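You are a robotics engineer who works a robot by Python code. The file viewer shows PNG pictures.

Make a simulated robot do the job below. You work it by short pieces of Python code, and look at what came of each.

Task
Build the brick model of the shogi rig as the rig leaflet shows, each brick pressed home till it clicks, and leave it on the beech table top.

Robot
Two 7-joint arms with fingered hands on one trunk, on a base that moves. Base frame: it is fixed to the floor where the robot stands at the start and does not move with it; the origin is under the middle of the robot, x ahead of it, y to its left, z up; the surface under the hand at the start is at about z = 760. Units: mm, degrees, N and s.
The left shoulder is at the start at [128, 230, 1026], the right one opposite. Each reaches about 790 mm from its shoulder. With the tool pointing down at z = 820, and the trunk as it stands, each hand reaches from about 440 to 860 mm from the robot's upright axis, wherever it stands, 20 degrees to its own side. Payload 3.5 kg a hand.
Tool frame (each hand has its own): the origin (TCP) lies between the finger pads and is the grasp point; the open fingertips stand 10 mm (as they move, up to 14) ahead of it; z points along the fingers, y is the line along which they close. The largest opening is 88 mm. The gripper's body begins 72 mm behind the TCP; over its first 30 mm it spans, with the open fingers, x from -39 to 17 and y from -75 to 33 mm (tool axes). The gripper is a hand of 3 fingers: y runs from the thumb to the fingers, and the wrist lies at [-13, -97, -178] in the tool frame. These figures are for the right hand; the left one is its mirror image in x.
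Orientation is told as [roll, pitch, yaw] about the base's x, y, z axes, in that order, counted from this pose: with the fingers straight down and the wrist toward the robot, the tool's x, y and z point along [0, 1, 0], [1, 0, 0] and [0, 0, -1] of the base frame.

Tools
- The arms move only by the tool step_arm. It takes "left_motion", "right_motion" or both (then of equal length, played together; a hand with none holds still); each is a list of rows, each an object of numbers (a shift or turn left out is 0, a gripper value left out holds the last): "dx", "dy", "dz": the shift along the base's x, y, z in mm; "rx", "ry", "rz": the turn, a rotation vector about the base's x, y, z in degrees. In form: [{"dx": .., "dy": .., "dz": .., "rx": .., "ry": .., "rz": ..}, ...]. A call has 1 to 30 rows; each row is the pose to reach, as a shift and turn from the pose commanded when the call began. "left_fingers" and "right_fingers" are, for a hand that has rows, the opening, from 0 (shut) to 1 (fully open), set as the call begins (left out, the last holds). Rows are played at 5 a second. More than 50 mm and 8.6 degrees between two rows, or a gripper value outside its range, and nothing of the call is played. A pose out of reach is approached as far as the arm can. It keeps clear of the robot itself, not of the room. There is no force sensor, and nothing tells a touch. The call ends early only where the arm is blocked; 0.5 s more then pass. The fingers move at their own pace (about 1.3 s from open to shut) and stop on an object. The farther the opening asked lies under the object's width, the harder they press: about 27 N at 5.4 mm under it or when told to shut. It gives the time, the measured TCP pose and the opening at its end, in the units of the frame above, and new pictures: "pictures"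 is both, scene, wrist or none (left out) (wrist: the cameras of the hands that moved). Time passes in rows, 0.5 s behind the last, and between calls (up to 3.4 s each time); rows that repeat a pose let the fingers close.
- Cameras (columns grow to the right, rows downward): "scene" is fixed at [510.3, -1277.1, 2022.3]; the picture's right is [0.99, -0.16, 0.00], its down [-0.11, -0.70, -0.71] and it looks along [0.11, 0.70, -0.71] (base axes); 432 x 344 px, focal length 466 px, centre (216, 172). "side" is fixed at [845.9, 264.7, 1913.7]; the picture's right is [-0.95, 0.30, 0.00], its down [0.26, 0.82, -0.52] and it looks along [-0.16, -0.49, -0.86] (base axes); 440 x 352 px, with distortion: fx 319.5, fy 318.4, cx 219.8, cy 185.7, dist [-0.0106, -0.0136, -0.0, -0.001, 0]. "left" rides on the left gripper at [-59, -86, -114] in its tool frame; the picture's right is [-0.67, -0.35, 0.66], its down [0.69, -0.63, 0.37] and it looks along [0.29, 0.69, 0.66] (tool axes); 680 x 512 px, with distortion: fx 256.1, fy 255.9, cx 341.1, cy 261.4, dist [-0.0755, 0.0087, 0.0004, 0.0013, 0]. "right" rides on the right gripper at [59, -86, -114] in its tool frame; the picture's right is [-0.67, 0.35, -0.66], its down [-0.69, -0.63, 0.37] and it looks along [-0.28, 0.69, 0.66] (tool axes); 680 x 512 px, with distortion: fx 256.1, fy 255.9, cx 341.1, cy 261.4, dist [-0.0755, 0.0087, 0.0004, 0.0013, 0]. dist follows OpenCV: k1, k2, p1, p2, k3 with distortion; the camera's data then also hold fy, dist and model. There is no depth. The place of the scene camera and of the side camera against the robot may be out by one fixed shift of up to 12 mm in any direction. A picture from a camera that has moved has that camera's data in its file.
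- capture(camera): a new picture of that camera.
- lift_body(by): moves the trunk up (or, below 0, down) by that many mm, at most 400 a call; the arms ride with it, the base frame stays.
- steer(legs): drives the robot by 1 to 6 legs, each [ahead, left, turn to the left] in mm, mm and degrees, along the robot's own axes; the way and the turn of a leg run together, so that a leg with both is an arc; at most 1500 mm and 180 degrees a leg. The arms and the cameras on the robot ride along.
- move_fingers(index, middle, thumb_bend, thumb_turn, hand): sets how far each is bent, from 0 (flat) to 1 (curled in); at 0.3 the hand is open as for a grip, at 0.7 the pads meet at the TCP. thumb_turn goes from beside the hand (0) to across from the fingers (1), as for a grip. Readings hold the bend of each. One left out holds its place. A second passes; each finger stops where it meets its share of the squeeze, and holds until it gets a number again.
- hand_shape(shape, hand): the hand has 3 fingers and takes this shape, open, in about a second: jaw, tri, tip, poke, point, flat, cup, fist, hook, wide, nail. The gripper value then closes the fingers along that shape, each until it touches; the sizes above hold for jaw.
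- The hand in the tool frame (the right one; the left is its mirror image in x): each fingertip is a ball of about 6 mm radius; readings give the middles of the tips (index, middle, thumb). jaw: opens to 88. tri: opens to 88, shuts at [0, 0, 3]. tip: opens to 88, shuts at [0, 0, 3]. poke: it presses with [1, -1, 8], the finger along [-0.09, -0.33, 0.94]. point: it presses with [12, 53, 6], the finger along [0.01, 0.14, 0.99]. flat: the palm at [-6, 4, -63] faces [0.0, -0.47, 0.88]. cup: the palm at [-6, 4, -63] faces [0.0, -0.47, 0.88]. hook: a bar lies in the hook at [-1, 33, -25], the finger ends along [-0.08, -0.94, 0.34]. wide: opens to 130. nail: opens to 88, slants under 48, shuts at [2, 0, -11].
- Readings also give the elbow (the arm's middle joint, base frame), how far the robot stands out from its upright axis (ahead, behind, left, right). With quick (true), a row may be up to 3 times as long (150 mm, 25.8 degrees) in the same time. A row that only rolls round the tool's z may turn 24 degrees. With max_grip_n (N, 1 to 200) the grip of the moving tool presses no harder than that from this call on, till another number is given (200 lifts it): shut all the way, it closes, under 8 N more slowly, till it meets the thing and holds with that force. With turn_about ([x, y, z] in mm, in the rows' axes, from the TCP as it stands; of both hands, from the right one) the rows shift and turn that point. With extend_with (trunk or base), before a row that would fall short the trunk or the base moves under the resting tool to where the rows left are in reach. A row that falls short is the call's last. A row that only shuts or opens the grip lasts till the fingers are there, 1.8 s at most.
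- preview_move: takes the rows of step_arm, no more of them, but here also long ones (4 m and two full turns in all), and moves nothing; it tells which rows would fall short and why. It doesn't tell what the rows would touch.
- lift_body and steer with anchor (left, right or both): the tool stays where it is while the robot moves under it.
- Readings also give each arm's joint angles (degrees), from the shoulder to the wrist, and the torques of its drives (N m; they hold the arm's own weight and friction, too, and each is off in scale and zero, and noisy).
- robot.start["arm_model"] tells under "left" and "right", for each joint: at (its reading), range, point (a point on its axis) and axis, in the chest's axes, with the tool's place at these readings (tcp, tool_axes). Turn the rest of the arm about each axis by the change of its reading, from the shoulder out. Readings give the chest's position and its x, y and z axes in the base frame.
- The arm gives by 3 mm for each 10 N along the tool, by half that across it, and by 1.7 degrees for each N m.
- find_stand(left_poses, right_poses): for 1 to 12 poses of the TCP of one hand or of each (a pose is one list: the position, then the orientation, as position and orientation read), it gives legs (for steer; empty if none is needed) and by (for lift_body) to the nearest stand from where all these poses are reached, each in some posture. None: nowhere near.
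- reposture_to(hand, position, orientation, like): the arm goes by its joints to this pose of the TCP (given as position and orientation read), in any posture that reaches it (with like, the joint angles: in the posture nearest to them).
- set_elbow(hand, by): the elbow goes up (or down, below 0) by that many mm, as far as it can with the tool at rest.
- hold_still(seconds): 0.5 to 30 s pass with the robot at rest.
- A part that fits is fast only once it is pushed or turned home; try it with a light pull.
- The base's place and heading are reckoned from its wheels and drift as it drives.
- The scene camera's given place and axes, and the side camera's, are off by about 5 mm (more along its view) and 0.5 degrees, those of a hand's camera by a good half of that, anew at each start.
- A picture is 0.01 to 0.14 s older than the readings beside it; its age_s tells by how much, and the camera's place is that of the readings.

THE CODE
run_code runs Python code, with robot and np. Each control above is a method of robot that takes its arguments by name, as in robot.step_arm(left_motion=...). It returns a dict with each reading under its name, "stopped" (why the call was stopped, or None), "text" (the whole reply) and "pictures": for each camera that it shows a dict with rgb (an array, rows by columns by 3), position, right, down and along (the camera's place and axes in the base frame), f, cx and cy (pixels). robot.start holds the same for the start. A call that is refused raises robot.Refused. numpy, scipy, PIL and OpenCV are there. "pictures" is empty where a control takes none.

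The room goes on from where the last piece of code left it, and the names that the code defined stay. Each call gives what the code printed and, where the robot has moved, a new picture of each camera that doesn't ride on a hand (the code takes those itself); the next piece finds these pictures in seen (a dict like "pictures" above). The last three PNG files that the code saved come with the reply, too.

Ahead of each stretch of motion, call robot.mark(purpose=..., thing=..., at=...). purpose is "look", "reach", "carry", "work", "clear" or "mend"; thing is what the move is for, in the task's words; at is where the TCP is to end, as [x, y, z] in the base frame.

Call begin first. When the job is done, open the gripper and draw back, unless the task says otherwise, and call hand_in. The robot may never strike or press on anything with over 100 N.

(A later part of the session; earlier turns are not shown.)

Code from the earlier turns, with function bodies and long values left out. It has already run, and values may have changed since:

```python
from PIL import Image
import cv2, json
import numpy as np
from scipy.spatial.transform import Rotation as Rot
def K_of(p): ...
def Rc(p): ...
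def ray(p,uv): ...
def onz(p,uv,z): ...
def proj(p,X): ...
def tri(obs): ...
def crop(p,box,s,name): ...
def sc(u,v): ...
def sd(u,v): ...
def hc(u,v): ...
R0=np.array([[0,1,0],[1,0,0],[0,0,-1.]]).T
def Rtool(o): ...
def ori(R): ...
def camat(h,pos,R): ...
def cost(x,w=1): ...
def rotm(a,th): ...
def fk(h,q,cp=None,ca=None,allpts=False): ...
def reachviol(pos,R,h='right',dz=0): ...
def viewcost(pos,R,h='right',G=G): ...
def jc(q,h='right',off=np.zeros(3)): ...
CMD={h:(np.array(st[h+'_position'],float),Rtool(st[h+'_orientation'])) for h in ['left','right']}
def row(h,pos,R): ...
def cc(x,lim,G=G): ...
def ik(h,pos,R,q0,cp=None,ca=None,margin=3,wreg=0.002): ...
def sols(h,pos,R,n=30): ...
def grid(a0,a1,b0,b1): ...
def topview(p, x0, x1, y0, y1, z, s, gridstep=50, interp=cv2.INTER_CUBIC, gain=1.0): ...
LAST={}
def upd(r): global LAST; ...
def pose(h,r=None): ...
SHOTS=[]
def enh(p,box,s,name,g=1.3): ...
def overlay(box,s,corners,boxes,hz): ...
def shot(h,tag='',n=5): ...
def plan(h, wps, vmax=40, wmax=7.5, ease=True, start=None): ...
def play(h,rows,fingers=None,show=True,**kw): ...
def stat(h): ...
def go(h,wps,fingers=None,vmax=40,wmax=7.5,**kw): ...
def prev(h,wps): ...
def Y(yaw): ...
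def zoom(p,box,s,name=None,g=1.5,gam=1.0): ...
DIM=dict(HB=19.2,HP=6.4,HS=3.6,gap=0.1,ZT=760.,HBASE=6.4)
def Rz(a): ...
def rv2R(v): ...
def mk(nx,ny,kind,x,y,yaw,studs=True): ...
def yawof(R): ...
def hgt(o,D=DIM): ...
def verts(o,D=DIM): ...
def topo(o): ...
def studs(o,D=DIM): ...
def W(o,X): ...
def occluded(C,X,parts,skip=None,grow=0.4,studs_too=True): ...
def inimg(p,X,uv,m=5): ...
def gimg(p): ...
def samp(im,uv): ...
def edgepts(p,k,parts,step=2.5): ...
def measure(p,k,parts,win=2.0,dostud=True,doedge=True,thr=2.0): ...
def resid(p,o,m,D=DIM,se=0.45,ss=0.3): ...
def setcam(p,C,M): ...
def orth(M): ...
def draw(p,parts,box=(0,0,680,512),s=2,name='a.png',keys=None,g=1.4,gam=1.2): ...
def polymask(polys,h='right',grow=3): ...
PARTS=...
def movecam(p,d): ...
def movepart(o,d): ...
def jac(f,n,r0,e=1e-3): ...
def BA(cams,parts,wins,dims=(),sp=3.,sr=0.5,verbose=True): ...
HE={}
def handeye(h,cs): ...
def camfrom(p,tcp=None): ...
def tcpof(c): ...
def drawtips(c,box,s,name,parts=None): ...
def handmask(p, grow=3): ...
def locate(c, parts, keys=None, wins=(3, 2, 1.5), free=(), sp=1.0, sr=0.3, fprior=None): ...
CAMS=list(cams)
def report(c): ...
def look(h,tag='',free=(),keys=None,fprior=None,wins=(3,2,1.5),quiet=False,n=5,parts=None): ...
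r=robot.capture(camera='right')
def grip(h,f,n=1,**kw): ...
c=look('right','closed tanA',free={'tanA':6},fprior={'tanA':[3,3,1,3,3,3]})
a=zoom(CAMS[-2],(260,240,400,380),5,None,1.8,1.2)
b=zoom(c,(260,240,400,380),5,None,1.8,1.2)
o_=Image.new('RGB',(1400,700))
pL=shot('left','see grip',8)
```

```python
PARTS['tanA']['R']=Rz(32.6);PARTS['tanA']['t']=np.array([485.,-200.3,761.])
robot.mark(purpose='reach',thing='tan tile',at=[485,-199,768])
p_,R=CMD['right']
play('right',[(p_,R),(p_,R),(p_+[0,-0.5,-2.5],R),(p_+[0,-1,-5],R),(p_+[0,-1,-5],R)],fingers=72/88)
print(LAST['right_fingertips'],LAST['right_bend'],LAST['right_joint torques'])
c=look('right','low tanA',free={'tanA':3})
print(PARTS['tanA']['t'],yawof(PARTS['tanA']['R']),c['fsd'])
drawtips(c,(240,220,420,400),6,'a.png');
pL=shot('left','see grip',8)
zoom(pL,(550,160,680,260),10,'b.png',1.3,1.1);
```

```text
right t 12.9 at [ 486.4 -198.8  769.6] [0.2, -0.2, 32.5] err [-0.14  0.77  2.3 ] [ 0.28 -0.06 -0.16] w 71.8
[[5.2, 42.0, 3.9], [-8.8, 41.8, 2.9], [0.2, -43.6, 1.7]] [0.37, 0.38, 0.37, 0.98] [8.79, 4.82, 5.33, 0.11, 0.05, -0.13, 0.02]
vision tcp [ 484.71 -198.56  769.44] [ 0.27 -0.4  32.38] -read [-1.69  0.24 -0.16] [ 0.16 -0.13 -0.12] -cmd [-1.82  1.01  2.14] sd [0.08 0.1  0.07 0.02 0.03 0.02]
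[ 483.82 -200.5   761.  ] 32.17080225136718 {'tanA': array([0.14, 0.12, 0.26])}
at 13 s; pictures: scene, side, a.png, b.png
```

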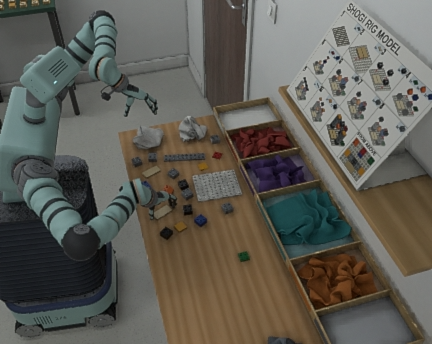

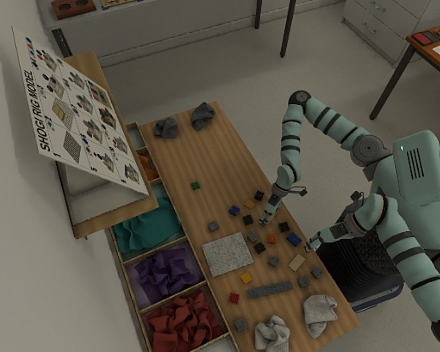

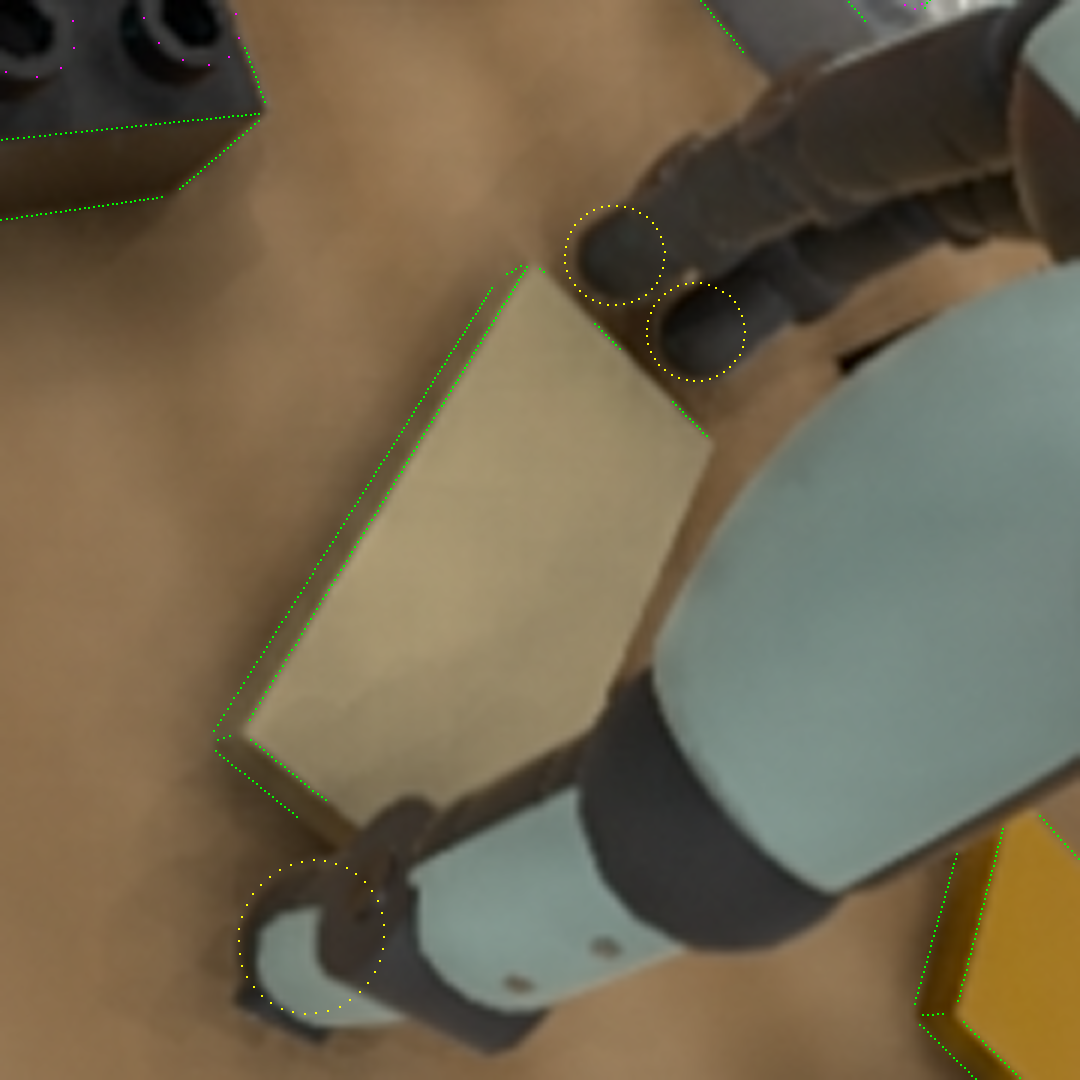

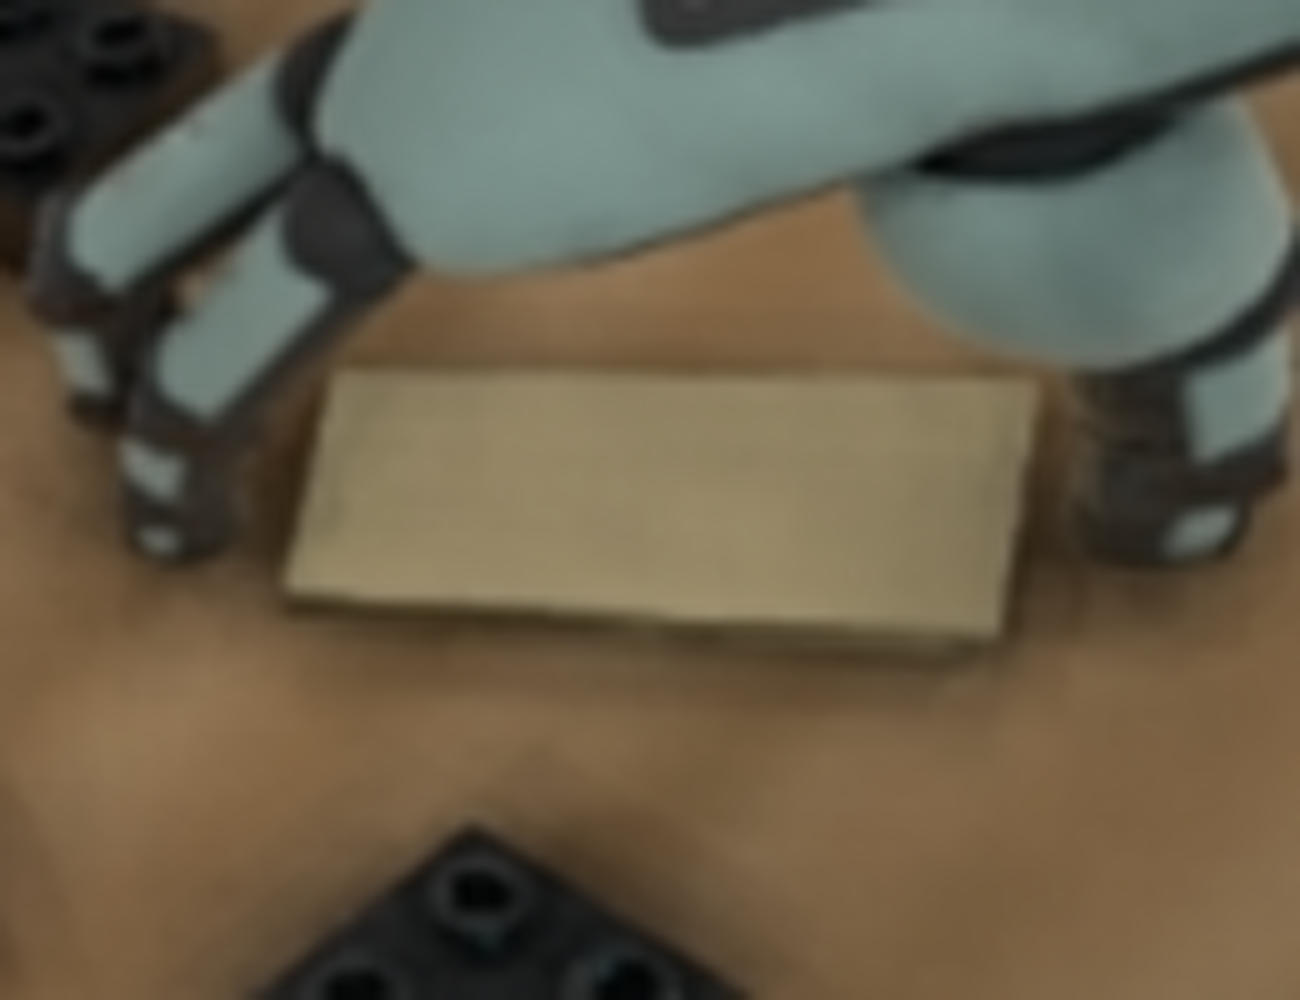

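```python
p_,R=CMD['right']
play('right',[(p_+[0,0,1],R)]*4,fingers=0,max_grip_n=12)
print(LAST['right_fingertips'],LAST['right_bend'],LAST['right_joint torques'])
c=look('right','closed tanA',free={'tanA':3})
print(PARTS['tanA']['t'],yawof(PARTS['tanA']['R']),c['fsd'])
drawtips(c,(240,220,420,400),6,'a.png');
pL=shot('left','see grip',8)
zoom(pL,(550,160,680,260),10,'b.png',1.3,1.1);
```

```text
right t 14.2 at [ 487.6 -198.4  768.9] [0.2, -0.2, 32.5] err [1.06 1.17 0.6 ] [ 0.28 -0.06 -0.16] w 66.0
[[5.0, 37.3, 3.2], [-9.1, 36.4, 3.1], [-0.4, -39.5, 2.5]] [0.41, 0.42, 0.38, 0.99] [8.77, 5.3, 5.16, 0.85, 0.11, -0.13, 0.08]
vision tcp [ 485.5  -198.53  769.74] [ 0.24 -0.39 32.38] -read [-2.1  -0.13  0.84] [ 0.14 -0.14 -0.12] -cmd [-1.04  1.04  1.44] sd [0.08 0.1  0.07 0.02 0.03 0.02]
[ 482.04 -201.75  761.  ] 32.23870930707823 {'tanA': array([0.47, 0.31, 0.27])}
at 14 s; pictures: scene, side, a.png, b.png
```

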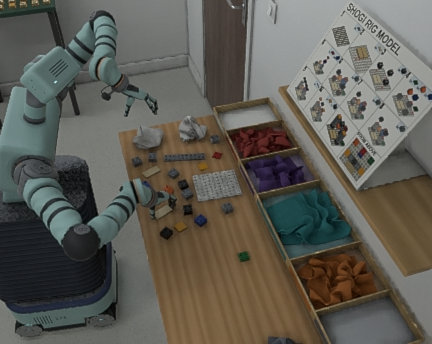

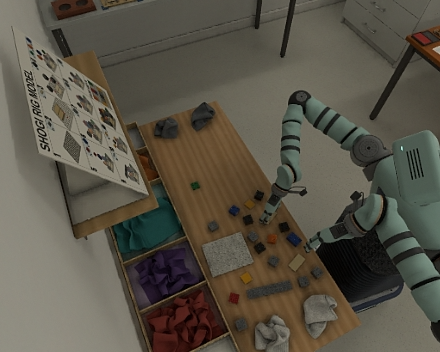

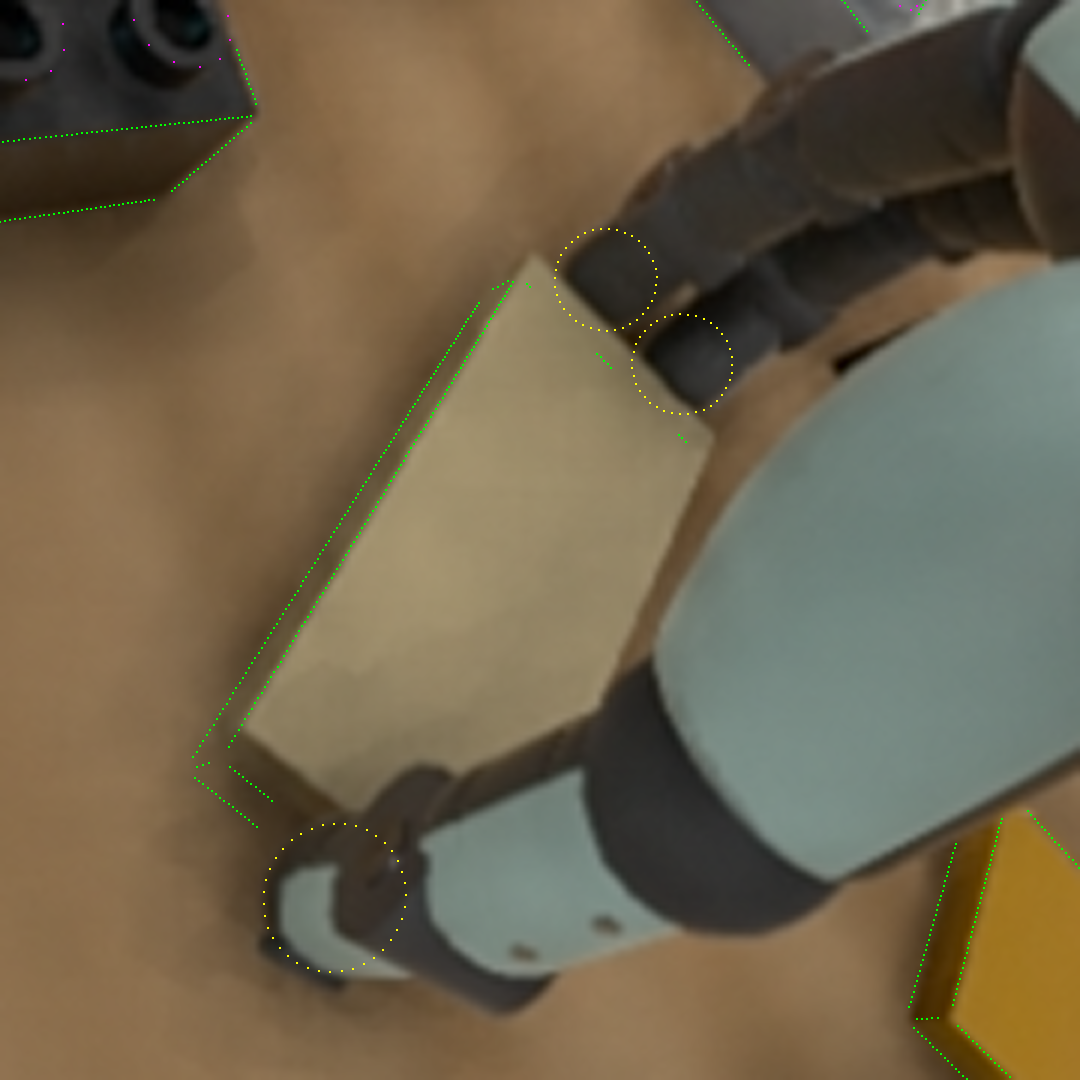

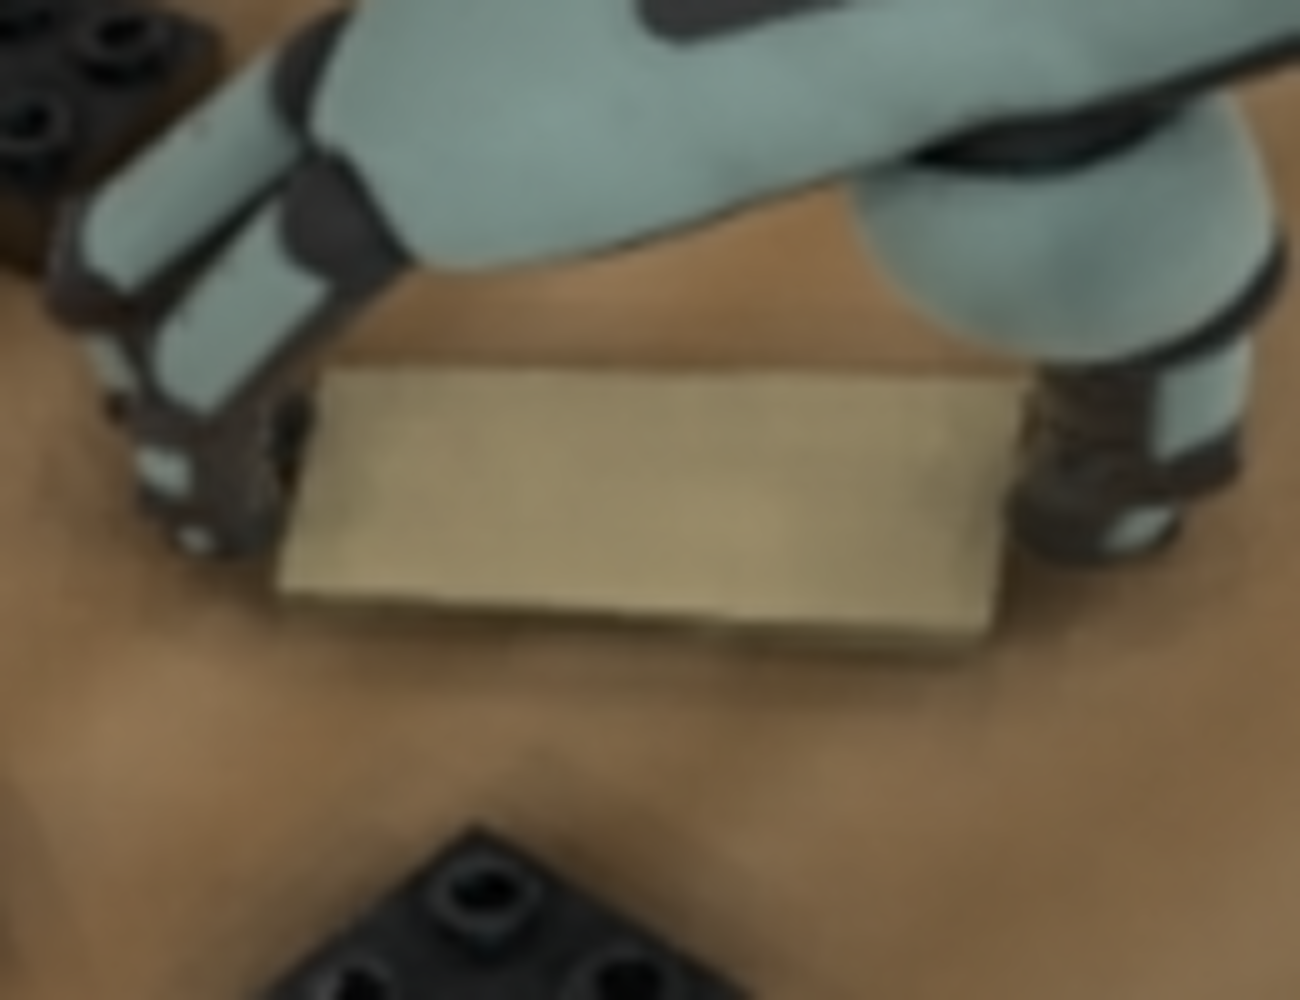

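```python
src4=r'''
THUMB={-50.:[(274,394),(282,380),(300,357),(310,356),(337,340),(349,325),(353,312),(385,280),(405,267),(430,261),(443,335),(372,369),(354,374),(329,390),(320,398),(306,397),(290,408),(276,404)],
       -39.5:[(284,368),(290,358),(310,347),(317,348),(340,337),(350,323),(360,307),(385,285),(405,272),(430,259),(443,335),(380,367),(360,376),(333,384),(325,389),(308,384),(297,386),(283,379)]}
def handmask(p,grow=2,fingers=True):
    h=p['hand'];t,M=HE[h];c=setcam(p,t,M);m=np.zeros((512,680),np.uint8)
    fl=lambda q:(np.c_[682-np.array(q,float)[:,0],np.array(q,float)[:,1]] if h=='left' else np.array(q,float))
    cv2.fillPoly(m,[fl([(408,222),(420,213),(440,217),(480,230),(555,280),(615,250),(690,230),(690,520),(532,520),(505,425),(443,335),(400,330),(410,270)]).round().astype(np.int32)],1)
    def ball(X,r):
        v=X-t;v=v/np.linalg.norm(v);a=np.cross(v,[0,0,1.]);a/=np.linalg.norm(a);b=np.cross(v,a)
        th=np.linspace(0,6.283,16);return proj(c,X+r*(np.cos(th)[:,None]*a+np.sin(th)[:,None]*b))
    def hull(*a): cv2.fillPoly(m,[cv2.convexHull(np.vstack(a).round().astype(np.int32))],1)
    T=p['tips']
    if fingers:
        for i in(0,1):
            mid=ball(T[i]+[0,0.18*(62-T[i][1])+2,-22],8.5)
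            hull(ball(T[i],5.5),mid);hull(mid,fl([(415,220),(412,262),(430,275)]))
    ks=sorted(THUMB);y=T[2][1];i=int(np.clip(np.searchsorted(ks,y)-1,0,len(ks)-2));a=np.clip((y-ks[i])/(ks[i+1]-ks[i]),-0.3,3)
    q=np.array(THUMB[ks[i]])*(1-a)+a*np.array(THUMB[ks[i+1]])
    cv2.fillPoly(m,[fl(q).round().astype(np.int32)],1);hull(ball(T[2],6))
    return cv2.dilate(m,np.ones((2*grow+1,2*grow+1),np.uint8))>0
def escore(c,o,e):
    A,B,T,uv0,tg=e;V=verts(o);uv=proj(c,W(o,V[A]*(1-T[:,None])+V[B]*T[:,None]));nr=np.c_[-tg[:,1],tg[:,0]]
    gr=np.linalg.norm(samp(c['g'],uv+0.8*nr)-samp(c['g'],uv-0.8*nr),axis=1)
    return np.sqrt(np.minimum(gr,60)).mean()
def sscore(c,o):
    S=W(o,studs(o))
    if len(S)==0 or len(S)>20: return 0
    S=S[inimg(c,S,proj(c,S),9)]
    if len(S)==0: return 0
    th=np.linspace(0,2*np.pi,10,endpoint=False);ci=np.c_[np.cos(th),np.sin(th),0*th]@o['R'].T
    f=lambda r:samp(c['lum'],proj(c,(S[:,None]+r*ci).reshape(-1,3))).mean()
    return np.sqrt(max(f(3.9)-f(1.8),0))*0.5
def coarse(c,parts,k,rng_=3.,step=0.75,yaws=(0,),dzs=(0,)):
    o=parts[k];e=edgepts(c,k,parts);best=(-1,None)
    if e is None: return
    for dz in dzs:
     for yw in yaws:
      for dx in np.arange(-rng_,rng_+.01,step):
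        for dy in np.arange(-rng_,rng_+.01,step):
            q=movepart(o,np.array([dx,dy,dz,0,0,yw],float));s=escore(c,q,e)+sscore(c,q)
            if s>best[0]: best=(s,q)
    parts[k]=best[1]
_measure=measure
def measure(p,k,parts,win=2.0,**kw):
    if parts[k].get('on')=='hand' and p.get('hmask') is not None:
        q=dict(p);q['mask']=p['hmask'];return _measure(q,k,parts,win,**kw)
    return _measure(p,k,parts,win,**kw)
'''
open('vis.py','a').write(src4);exec(src4)
HELD={'left':None,'right':None}   # (name, t in tool, R in tool)
def sethold(h,k,c):
    pos,R=tcpof(c);o=PARTS[k];HELD[h]=(k,R.T@(o['t']-pos),R.T@o['R'])
    print('in hand',k,HELD[h][1],'rot',(Rot.from_matrix(R0@HELD[h][2]).as_euler('xyz',degrees=True)))
def look(h,tag='',free=(),fprior=None,wins=(3,2,1.5),quiet=False,n=5,hp=(1.5,1.5,0.7,1,1,2),search=0,keys=None,hfit=True):
    p=shot(h,tag,n);c=camfrom(p);c['mask']=handmask(c);c['hmask']=handmask(c,fingers=False);c['cmd']=CMD[h]
    k=HELD[h][0] if HELD[h] else None
    def put():
        pos,R=tcpof(c);PARTS[k].update(t=pos+R@HELD[h][1],R=R@HELD[h][2],on='hand')
    if k: put()
    ks=[a for a in (keys or PARTS) if a!=k and PARTS[a].get('on')!='hand']
    c=locate(c,PARTS,ks,wins,free,fprior=fprior)
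    if not quiet: report(c)
    if k:
        put()
        if hfit: fitheld(c,k,hp,search);sethold(h,k,c)
    CAMS.append(c);return c
def fitheld(c,k,hp,search=0,dof=6):
    q=dict(c);q['mask']=c['hmask']
    if search: coarse(q,PARTS,k,search,0.6,(-2,0,2))
    q['prior']=(c['position'].copy(),Rc(c))
    q=locate(q,PARTS,[k],(2,1.5,1.2),{k:dof},sp=1e-3,sr=1e-3,fprior={k:hp})
    print(' held fit',q['fit'],q['fsd'])
c['mask']=handmask(c);c['hmask']=handmask(c,fingers=False)
PARTS['tanA'].update(t=np.array([484.5,-200,761.]),on='hand')
fitheld(c,'tanA',(2,2,3),2.4,3);sethold('right','tanA',c)
q=dict(c);q['mask']=c['hmask'];drawtips(q,(240,220,420,400),6,'a.png');
```

```text
held fit {'tanA': (100, 0.22)} {'tanA': array([0.18, 0.13, 0.24])}
in hand tanA [-0.94 -0.6   8.73] rot [-0.24  0.39 -0.2 ]
at 14 s; pictures: a.png
```

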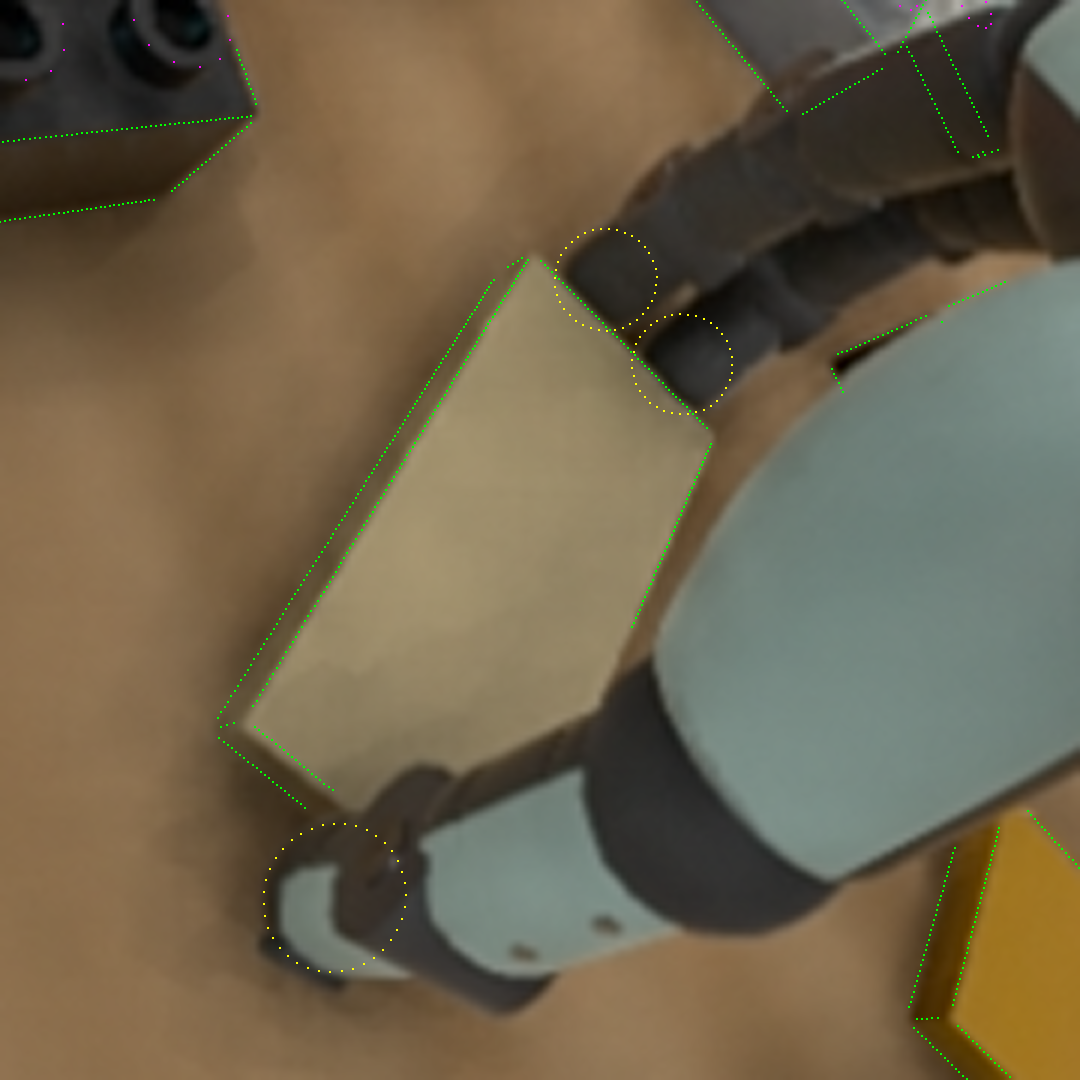

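```python
src5=r'''
def target(u,v,z,yaw=0,ref='base'):
    b=PARTS[ref];return b['t']+b['R']@[u,v,z],b['R']@Rz(yaw)
def tcp_for(h,t,Rp):
    k,ti,Ri=HELD[h];R=Rp@Ri.T;return t-R@ti,R
def boxdist(X,o,stud=True):
    x=(X-o['t'])@o['R'];hh=hgt(o)+(DIM['HS'] if o['studs'] and stud else 0)
    q=np.abs(x-[0,0,hh/2])-[o['nx']*8,o['ny']*8,hh/2]
    return np.linalg.norm(np.maximum(q,0),axis=1)+np.minimum(q.max(1),0)
def handsph(h,w):
    sg=1 if h=='right' else -1;y=w/2+5.5;S=[]
    def cap(a,b,ra,rb,n=5):
        for t in np.linspace(0,1,n): S.append(np.r_[np.array(a)*(1-t)+np.array(b)*t,ra*(1-t)+rb*t])
    for x in(5,-9):
        a=(sg*x,y,3.3);b=(sg*(x-1),0.45*y+32,-30);c=(sg*(x-2),28,-68);cap(a,b,5.5,8.5,7);cap(b,c,8.5,11)
    y=-(w/2+6.5);a=(0,y,3);b=(0,0.7*y-14,-18);c=(0,0.3*y-33,-45);d=(-3*sg,-45,-85);cap(a,b,7,9);cap(b,c,9,11);cap(c,d,12,22)
    S.append([59*sg,-86,-114,25]);S.append([-6*sg,-5,-85,25])
    return np.array(S)
def clear(h,pos,R,w,ignore=(),held=True):
    S=handsph(h,w);X=pos+S[:,:3]@R.T;rad=S[:,3];best=(1e9,None)
    if held and HELD[h]:
        k,ti,Ri=HELD[h];o=PARTS[k];a,b=o['nx']*8,o['ny']*8
        g=np.array([(x,y,0) for x in np.linspace(-a,a,o['nx']*2+1) for y in np.linspace(-b,b,o['ny']*2+1)])
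        X=np.r_[X,pos+(ti+g@Ri.T)@R.T];rad=np.r_[rad,np.zeros(len(g))];ignore=tuple(ignore)+(k,)
    for k,o in PARTS.items():
        if k in ignore or o.get('on')=='hand': continue
        d=(boxdist(X,o)-rad).min()
        if d<best[0]: best=(round(float(d),1),k)
    return best
def arc(h,pos,R,H0=60,H1=40,vmax=38,wmax=7.5,start=None,v0=7,v1=5):
    p0,Ra=start or CMD[h];p3=np.array(pos,float);top=max(p0[2],p3[2])
    p1=p0+[0,0,H0];p2=p3+[0,0,H1]
    t=np.linspace(0,1,401)[:,None];B=(1-t)**3*p0+3*(1-t)**2*t*p1+3*(1-t)*t**2*p2+t**3*p3
    a=(3*t**2-2*t**3).ravel();rv=Rot.from_matrix(R@Ra.T).as_rotvec();ang=np.degrees(np.linalg.norm(rv))
    ds=np.linalg.norm(np.diff(B,axis=0),axis=1);s=np.r_[0,np.cumsum(ds)];sm=(s[1:]+s[:-1])/2
    v=np.minimum(vmax,np.minimum(np.sqrt(v0**2*0.3+2*11*sm),np.sqrt(v1**2*0.3+2*8*(s[-1]-sm))))
    dt=np.maximum(ds/v,ang*np.diff(a)/wmax);T=np.r_[0,np.cumsum(dt)];n=int(np.ceil(T[-1]))
    out=[]
    for x in np.linspace(0,T[-1],n+1)[1:]:
        out.append((np.array([np.interp(x,T,B[:,k]) for k in range(3)]),Rot.from_rotvec(rv*np.interp(x,T,a)).as_matrix()@Ra))
    return out
def pathclear(h,rows,w,ignore=(),held=True):
    return [clear(h,p,R,w,ignore,held) for p,R in rows]
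def rel(k,t,Rp):
    o=PARTS[k];d=Rp.T@(o['t']-t);rv=Rot.from_matrix(Rp.T@o['R']).as_rotvec(degrees=True)
    return d,rv
'''
open('vis.py','a').write(src5);exec(src5)
tt,Rp=target(0,-48,6.4)
pos,R=tcp_for('right',tt+[0,0,4.5+12],Rp)
rows=arc('right',pos,R,75,45)
print(pos,ori(R),[ (p.round().tolist()) for p,_ in rows],pathclear('right',rows,64))
robot.mark(purpose='carry',thing='tan tile',at=[float(x) for x in pos-[0,0,12]])
play('right',rows)
print(LAST['right_fingertips'],LAST['right_bend'],LAST['right_joint torques'])
c=look('right','hover tanA',search=1.8,hp=(1.5,1.5,1.0,2,2,2))
print('rel',rel('tanA',tt,Rp),c['fit'])
q=dict(c);q['mask']=c['hmask'];drawtips(q,(200,160,440,440),4.5,'a.png');
```

```text
[ 694.99 -148.66  792.64] [ 0.24 -0.39  3.25] [[487.0, -199.0, 776.0], [495.0, -198.0, 792.0], [515.0, -193.0, 808.0], [546.0, -185.0, 819.0], [579.0, -177.0, 825.0], [613.0, -169.0, 826.0], [645.0, -161.0, 822.0], [669.0, -155.0, 816.0], [686.0, -151.0, 808.0], [694.0, -149.0, 798.0], [695.0, -149.0, 793.0]] [(22.2, 'k2'), (20.5, 'k2'), (15.7, 'k2'), (25.9, 'k2'), (31.3, 'k2'), (32.2, 'k2'), (31.8, 'g3'), (34.1, 'base'), (25.5, 'base'), (16.2, 'base'), (10.5, 'base')]
right t 16.9 at [ 696.8 -148.7  794.3] [0.3, -0.1, 3.3] err [ 1.81 -0.04  1.66] [0.05 0.3  0.05] w 0.1
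[[7.3, 1.7, 3.2], [-9.1, 2.6, 1.7], [-0.9, -2.2, 2.6]] [0.7, 0.71, 0.7, 1.0] [20.06, 5.45, 9.0, 0.36, -0.32, 0.04, 0.11]
vision tcp [ 695.98 -147.37  793.37] [ 0.27 -0.29  3.23] -read [-0.82  1.33 -0.93] [-0.02 -0.19 -0.07] -cmd [0.98 1.29 0.74] sd [0.14 0.08 0.08 0.02 0.05 0.02]
 held fit {'tanA': (80, 0.42)} {'tanA': array([0.57, 0.34, 0.79, 1.09, 0.8 , 0.44])}
in hand tanA [-1.53 -0.24  8.53] rot [-0.91 -0.47 -2.59]
rel (array([ 1.4 ,  0.65, 17.44]), array([-0.64, -0.74, -2.41])) {'base': (537, 0.26), 'yelB': (135, 0.66), 'red': (107, 0.54), 'green': (39, 0.44), 'g2': (30, 0.67), 'g3': (108, 0.34), 'k1': (137, 0.41), 'blue2': (5, 0.37)}
at 17 s; pictures: scene, side, a.png
```

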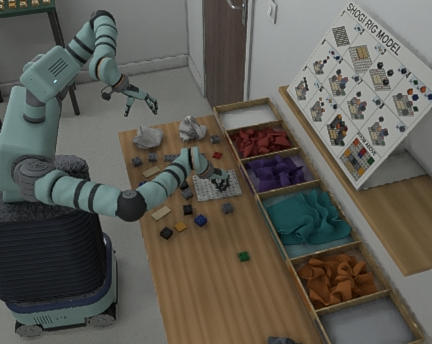

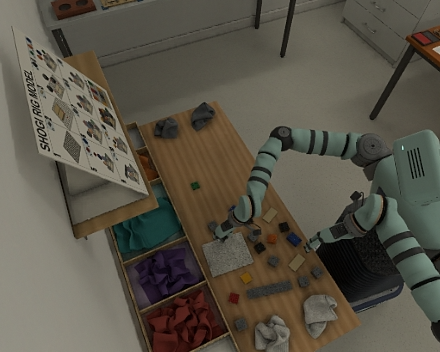

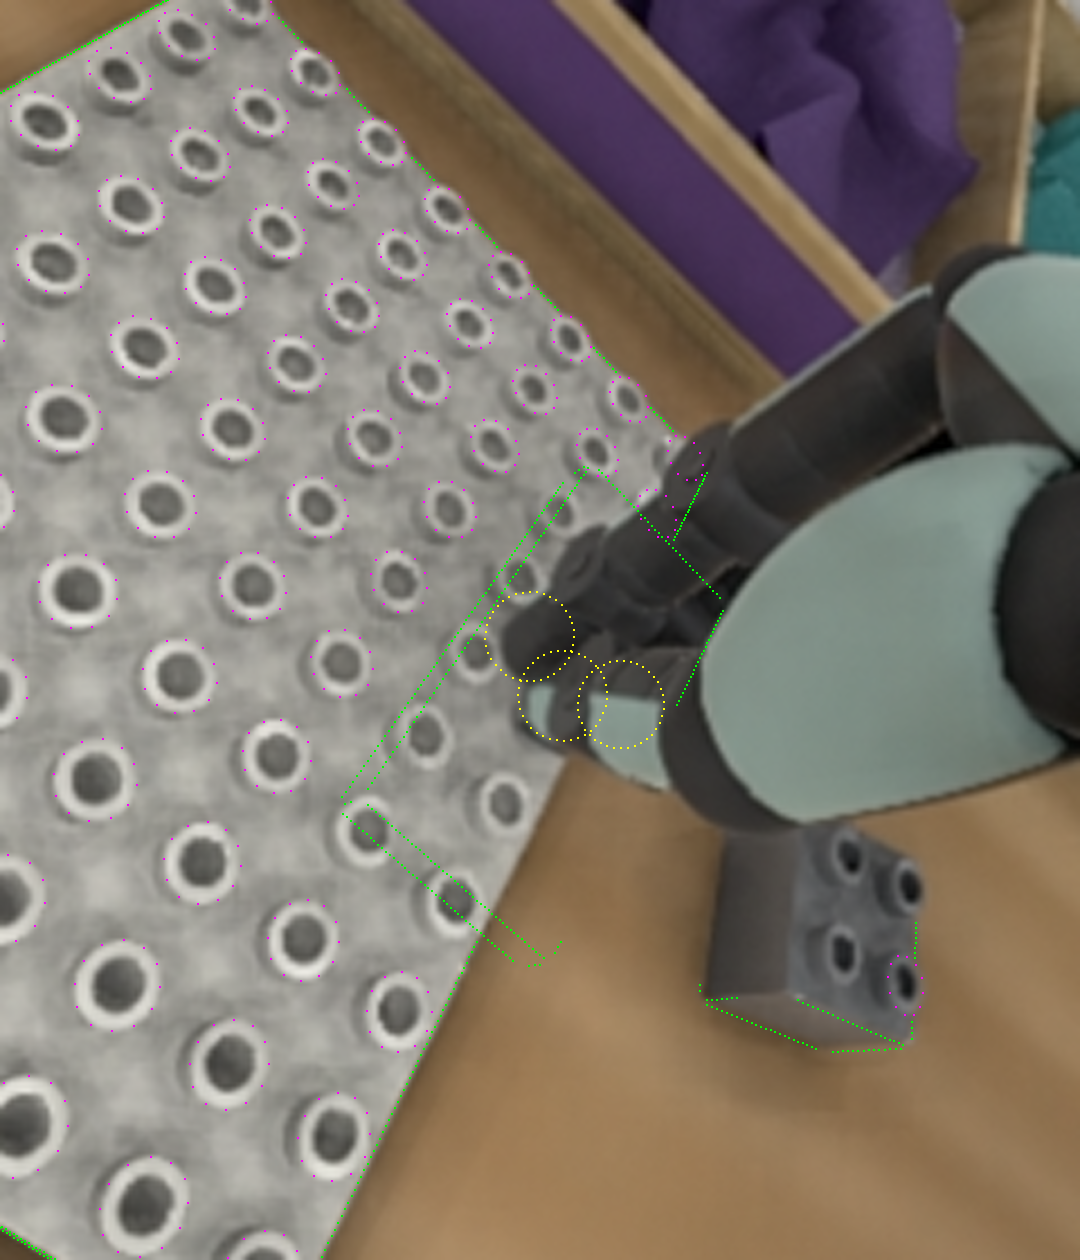

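```python
HELD['right']=None
PARTS['tanA'].update(t=np.array([484.5,-200,761.]),R=Rz(32.2),on='table')
c['mask']=handmask(c,8)
cl=look('left','tanA left behind',free={'tanA':3},n=8)
print(PARTS['tanA']['t'],yawof(PARTS['tanA']['R']),cl['fit'])
draw(cl,PARTS,(380,100,680,330),4.5,'a.png');
```

```text
vision tcp [ 450.68   34.16 1021.31] [ 0.01  0.2  -0.03] -read [-1.02 -0.44  0.81] [ 0.01  0.   -0.03] -cmd [0.28 0.86 0.21] sd [0.41 0.4  0.32 0.06 0.07 0.03]
[ 483.09 -202.48  761.  ] 33.11691123577016 {'base': (245, 0.27), 'tanA': (67, 0.09), 'tanB': (87, 0.12), 'yelA': (54, 0.32), 'yelB': (29, 0.19), 'red': (13, 0.23), 'green': (21, 0.4), 'beam': (153, 0.26), 'g1': (18, 0.67), 'g2': (37, 0.31), 'g3': (52, 0.45), 'g4': (52, 0.54), 'g5': (54, 0.58), 'g6': (53, 0.3), 'k1': (51, 0.43), 'k2': (54, 0.39), 'k3': (29, 0.28), 'k4': (78, 0.39), 'blue2': (51, 0.43), 'blue3': (92, 0.39), 'orange': (52, 0.81)}
at 17 s; pictures: a.png
```

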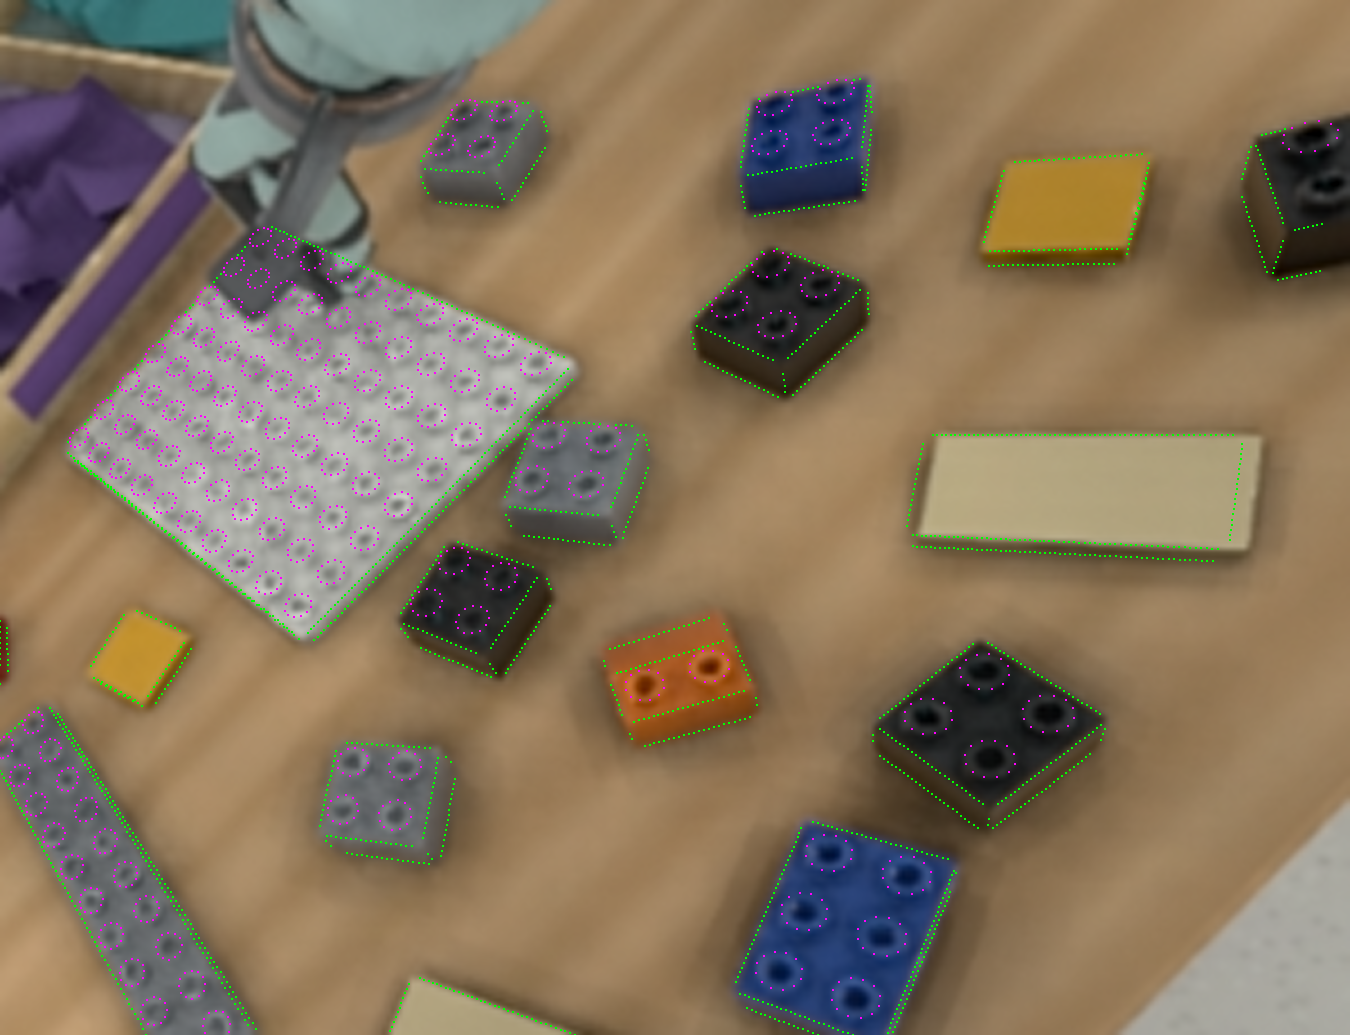

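```python
coarse(cl,PARTS,'tanA',6,0.75,(-1,0,1))
cl=locate(cl,PARTS,None,(2,1.5),{'tanA':3});print(PARTS['tanA']['t'],yawof(PARTS['tanA']['R']),cl['fit']['tanA'])
# refine the map with the close views
views=[x for x in CAMS if x['tag'] in ('leaf','in1','in2','over tanA','at tanA','hover tanA','start') ] if False else CAMS[:7]+[CAMS[-2]]
views=[dict(v,skip=('tanA',)) for v in views]
for v in views:
    if 'tips' in v and v.get('tag')=='hover tanA': v['mask']=handmask(v,8)
keep=dict(PARTS['tanA']);b0=PARTS['base']['t'].copy()
for v in views:
    pos,R_=v['tcp'];t_,M_=HE[v['hand']];v['prior']=(pos+R_@t_,M_@R_.T)
BA(views,PARTS,[1.5,1.5],sp=1.0,sr=0.2);PARTS['tanA']=keep
print(b0,PARTS['base']['t'],yawof(PARTS['base']['R']))
for v in views: print(v.get('tag'),tcpof(v)[0]-v['tcp'][0],Rot.from_matrix(tcpof(v)[1]@v['tcp'][1].T).as_rotvec(degrees=True))
o=PARTS['tanA'];yw=yawof(o['R'])
Rg=Rz(yw)@Rtool([0,0,0])@rv2R(np.array([0,3.,0]))@rv2R(np.array([1.0,0,0]))
print('tip heights rel. TCP',(np.array([[4.6,38,4.25],[-9,38,2.95],[0.2,-39,3.25]])@Rg.T)[:,2])
g=o['t']+Rg@[1.2,0,0];g[2]=761+17
rows=arc('right',g,Rg,30,50)
print(pathclear('right',rows,76,('tanA',)))
robot.mark(purpose='mend',thing='tan tile',at=[float(g[0]),float(g[1]),771.])
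play('right',rows,fingers=75/88)
print(LAST['right_fingertips'])
c=look('right','over tanA 2',free={'tanA':3})
print(PARTS['tanA']['t'],yawof(PARTS['tanA']['R']),c['fsd'])
drawtips(c,(240,220,420,400),5,'a.png');
```

```text
[ 480.43 -204.19  761.  ] 33.18526952377661 (76, 0.1)
1.5 8679 med 0.3 {'HB': 19.2, 'HP': 6.4, 'HS': 4.5, 'gap': 0.15, 'ZT': 761.0, 'HBASE': 6.4}
1.5 8689 med 0.3 {'HB': 19.2, 'HP': 6.4, 'HS': 4.5, 'gap': 0.15, 'ZT': 761.0, 'HBASE': 6.4}
[ 691.94 -101.66  761.  ] [ 692.94 -101.73  761.  ] 3.081410482085927
None [0.25 0.16 1.59] [-0.03  0.02  0.06]
leaf [ 0.09  0.35 -0.25] [ 0.08  0.02 -0.04]
in1 [ 1.16 -0.19  0.95] [-0.09  0.05  0.11]
in2 [-0.37 -0.34  1.12] [ 0.07 -0.07 -0.02]
start [0.63 0.44 0.63] [-0.06  0.03 -0.03]
over tanA [-0.85 -1.27  1.32] [-0.03  0.02 -0.06]
at tanA [-0.73 -0.73 -0.81] [-0.02  0.02 -0.09]
hover tanA [ 0.1   1.16 -0.75] [ 0.01 -0.17 -0.08]
tip heights rel. TCP [-4.67 -4.08 -2.55]
[(17.7, 'base'), (25.3, 'base'), (27.0, 'g3'), (22.6, 'k2'), (27.4, 'g3'), (18.4, 'g3'), (13.8, 'k2'), (22.3, 'k2'), (27.0, 'k2'), (26.1, 'k2')]
right t 19.5 at [ 480.3 -204.3  780.1] [3.1, 1.1, 33.1] err [ 0.53 -1.11  2.1 ] [ 0.03  0.14 -0.14] w 76.1
[[4.8, 44.5, 2.7], [-9.0, 42.8, 4.0], [-0.1, -43.8, 3.6]]
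vision tcp [ 478.74 -204.54  780.41] [ 3.14  1.03 33.09] -read [-1.56 -0.24  0.31] [ 0.07 -0.03 -0.01] -cmd [-1.03 -1.35  2.41] sd [0.09 0.11 0.08 0.02 0.03 0.02]
[ 481.04 -204.39  761.  ] 33.2336659233256 {'tanA': array([0.12, 0.12, 0.3 ])}
at 20 s; pictures: scene, side, a.png
```

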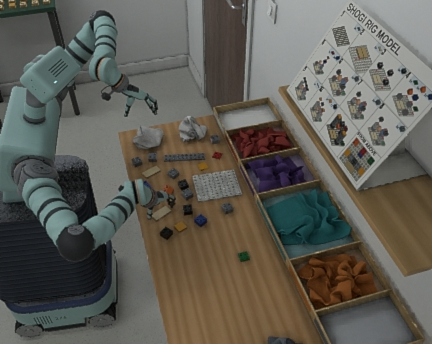

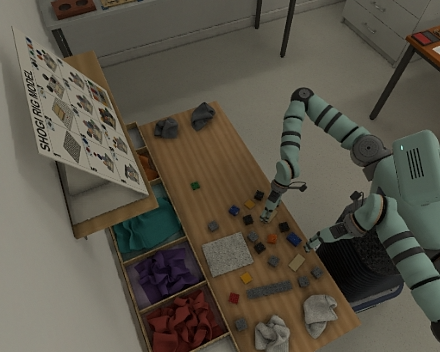

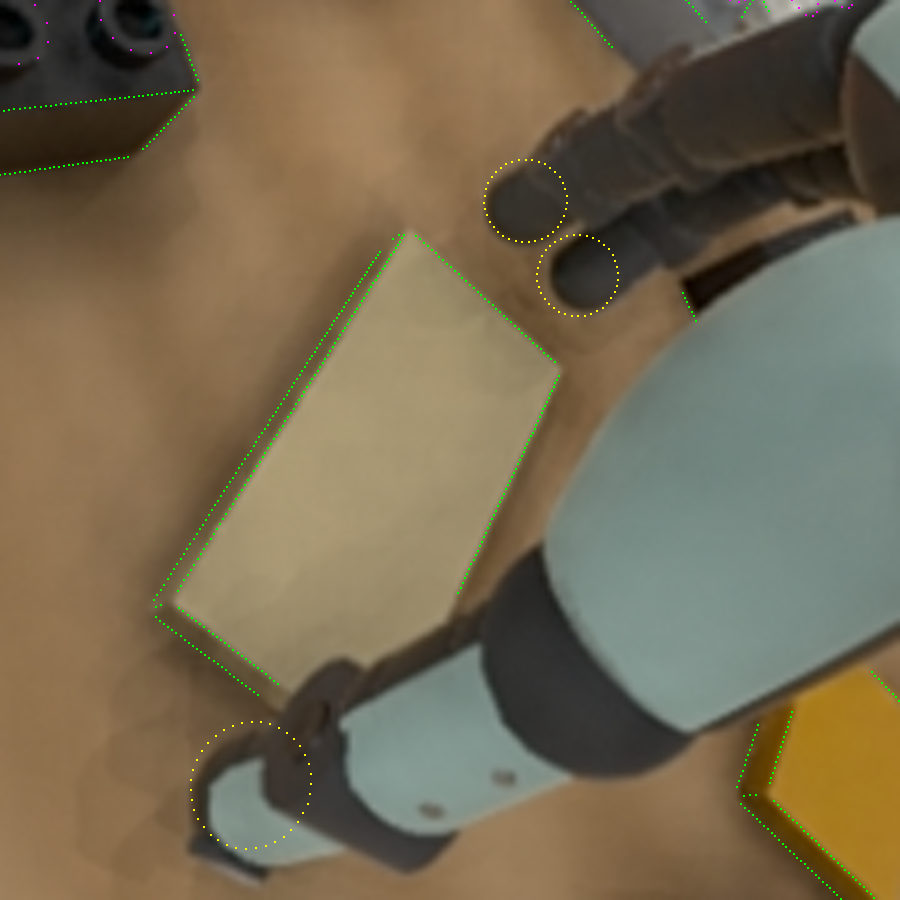

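```python
o=PARTS['tanA'];g=o['t']+Rg@[1.2,0,0];pos,Rv=tcpof(c);e=pos-CMD['right'][0]
tg=np.array([g[0]-e[0],g[1]-e[1],761+9.7-0.8])
def line(h,tg,R=None,steps=(0.35,0.65,0.88,1,1)):
    p0,Ra=CMD[h];R=Ra if R is None else R;rv=Rot.from_matrix(R@Ra.T).as_rotvec()
    return [(p0+(np.array(tg)-p0)*s,Rot.from_rotvec(rv*s).as_matrix()@Ra) for s in steps]
play('right',line('right',tg))
print(LAST['right_fingertips'],LAST['right_joint torques'])
c=look('right','at tanA 2',free={'tanA':3})
print(PARTS['tanA']['t'],yawof(PARTS['tanA']['R']),g)
```

```text
right t 21.1 at [ 480.5 -203.   771.7] [3.0, 1.0, 33.3] err [-0.92 -0.97  1.8 ] [-0.    0.    0.06] w 76.1
[[4.8, 44.5, 2.7], [-8.7, 44.2, 2.9], [-0.1, -43.8, 3.6]] [10.44, 6.08, 7.02, 0.46, -0.14, 0.01, 0.1]
vision tcp [ 479.28 -202.5   771.91] [ 3.13  0.93 33.11] -read [-1.22  0.5   0.21] [ 0.15  0.01 -0.19] -cmd [-2.14 -0.46  2.01] sd [0.08 0.1  0.08 0.02 0.03 0.02]
[ 481.08 -204.37  761.  ] 33.20347722064835 [ 480.39 -203.39  761.06]
at 21 s; pictures: scene, side
```

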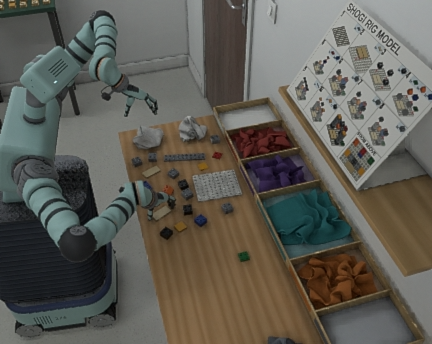

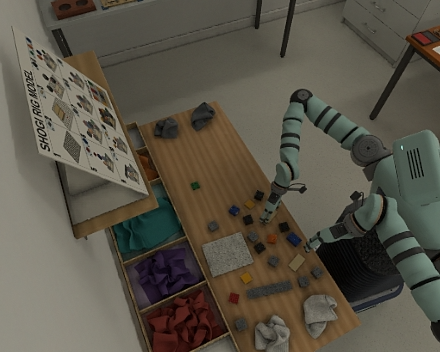

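```python
def side(cs,box,s,name='a.png',g=1.7):
    ims=[zoom(x,box,s,None,g,1.2) for x in cs];o_=Image.new('RGB',(sum(i.width for i in ims),ims[0].height));x=0
    for i in ims: o_.paste(i,(x,0));x+=i.width
    o_.save(name)
p_,R=CMD['right']
play('right',[(p_+[0,0,-0.5],R)]*6,fingers=0,max_grip_n=6)
print(LAST['right_fingertips'],LAST['right_bend'],LAST['right_joint torques'])
c=look('right','closed tanA 2',keys=[k for k in PARTS if k!='tanA'])
side(CAMS[-3:],(270,240,390,400),4)
pL=shot('left','see grip',8)
zoom(pL,(550,160,680,260),10,'b.png',1.3,1.1);
```

```text
right t 23.2 at [ 480.3 -202.7  770.2] [3.1, 1.0, 33.1] err [-1.12 -0.67  0.8 ] [ 0.08  0.06 -0.14] w 58.4
[[4.9, 35.1, 2.9], [-9.1, 34.6, 3.4], [0.3, -37.0, 3.2]] [0.44, 0.44, 0.43, 0.99] [9.66, 4.91, 5.27, 0.25, 0.15, -0.22, -0.02]
vision tcp [ 479.76 -202.71  771.31] [ 3.08  0.85 33.08] -read [-0.54 -0.01  1.11] [ 0.06 -0.14 -0.02] -cmd [-1.66 -0.68  1.91] sd [0.08 0.11 0.08 0.02 0.03 0.02]
at 23 s; pictures: scene, side, a.png, b.png
```

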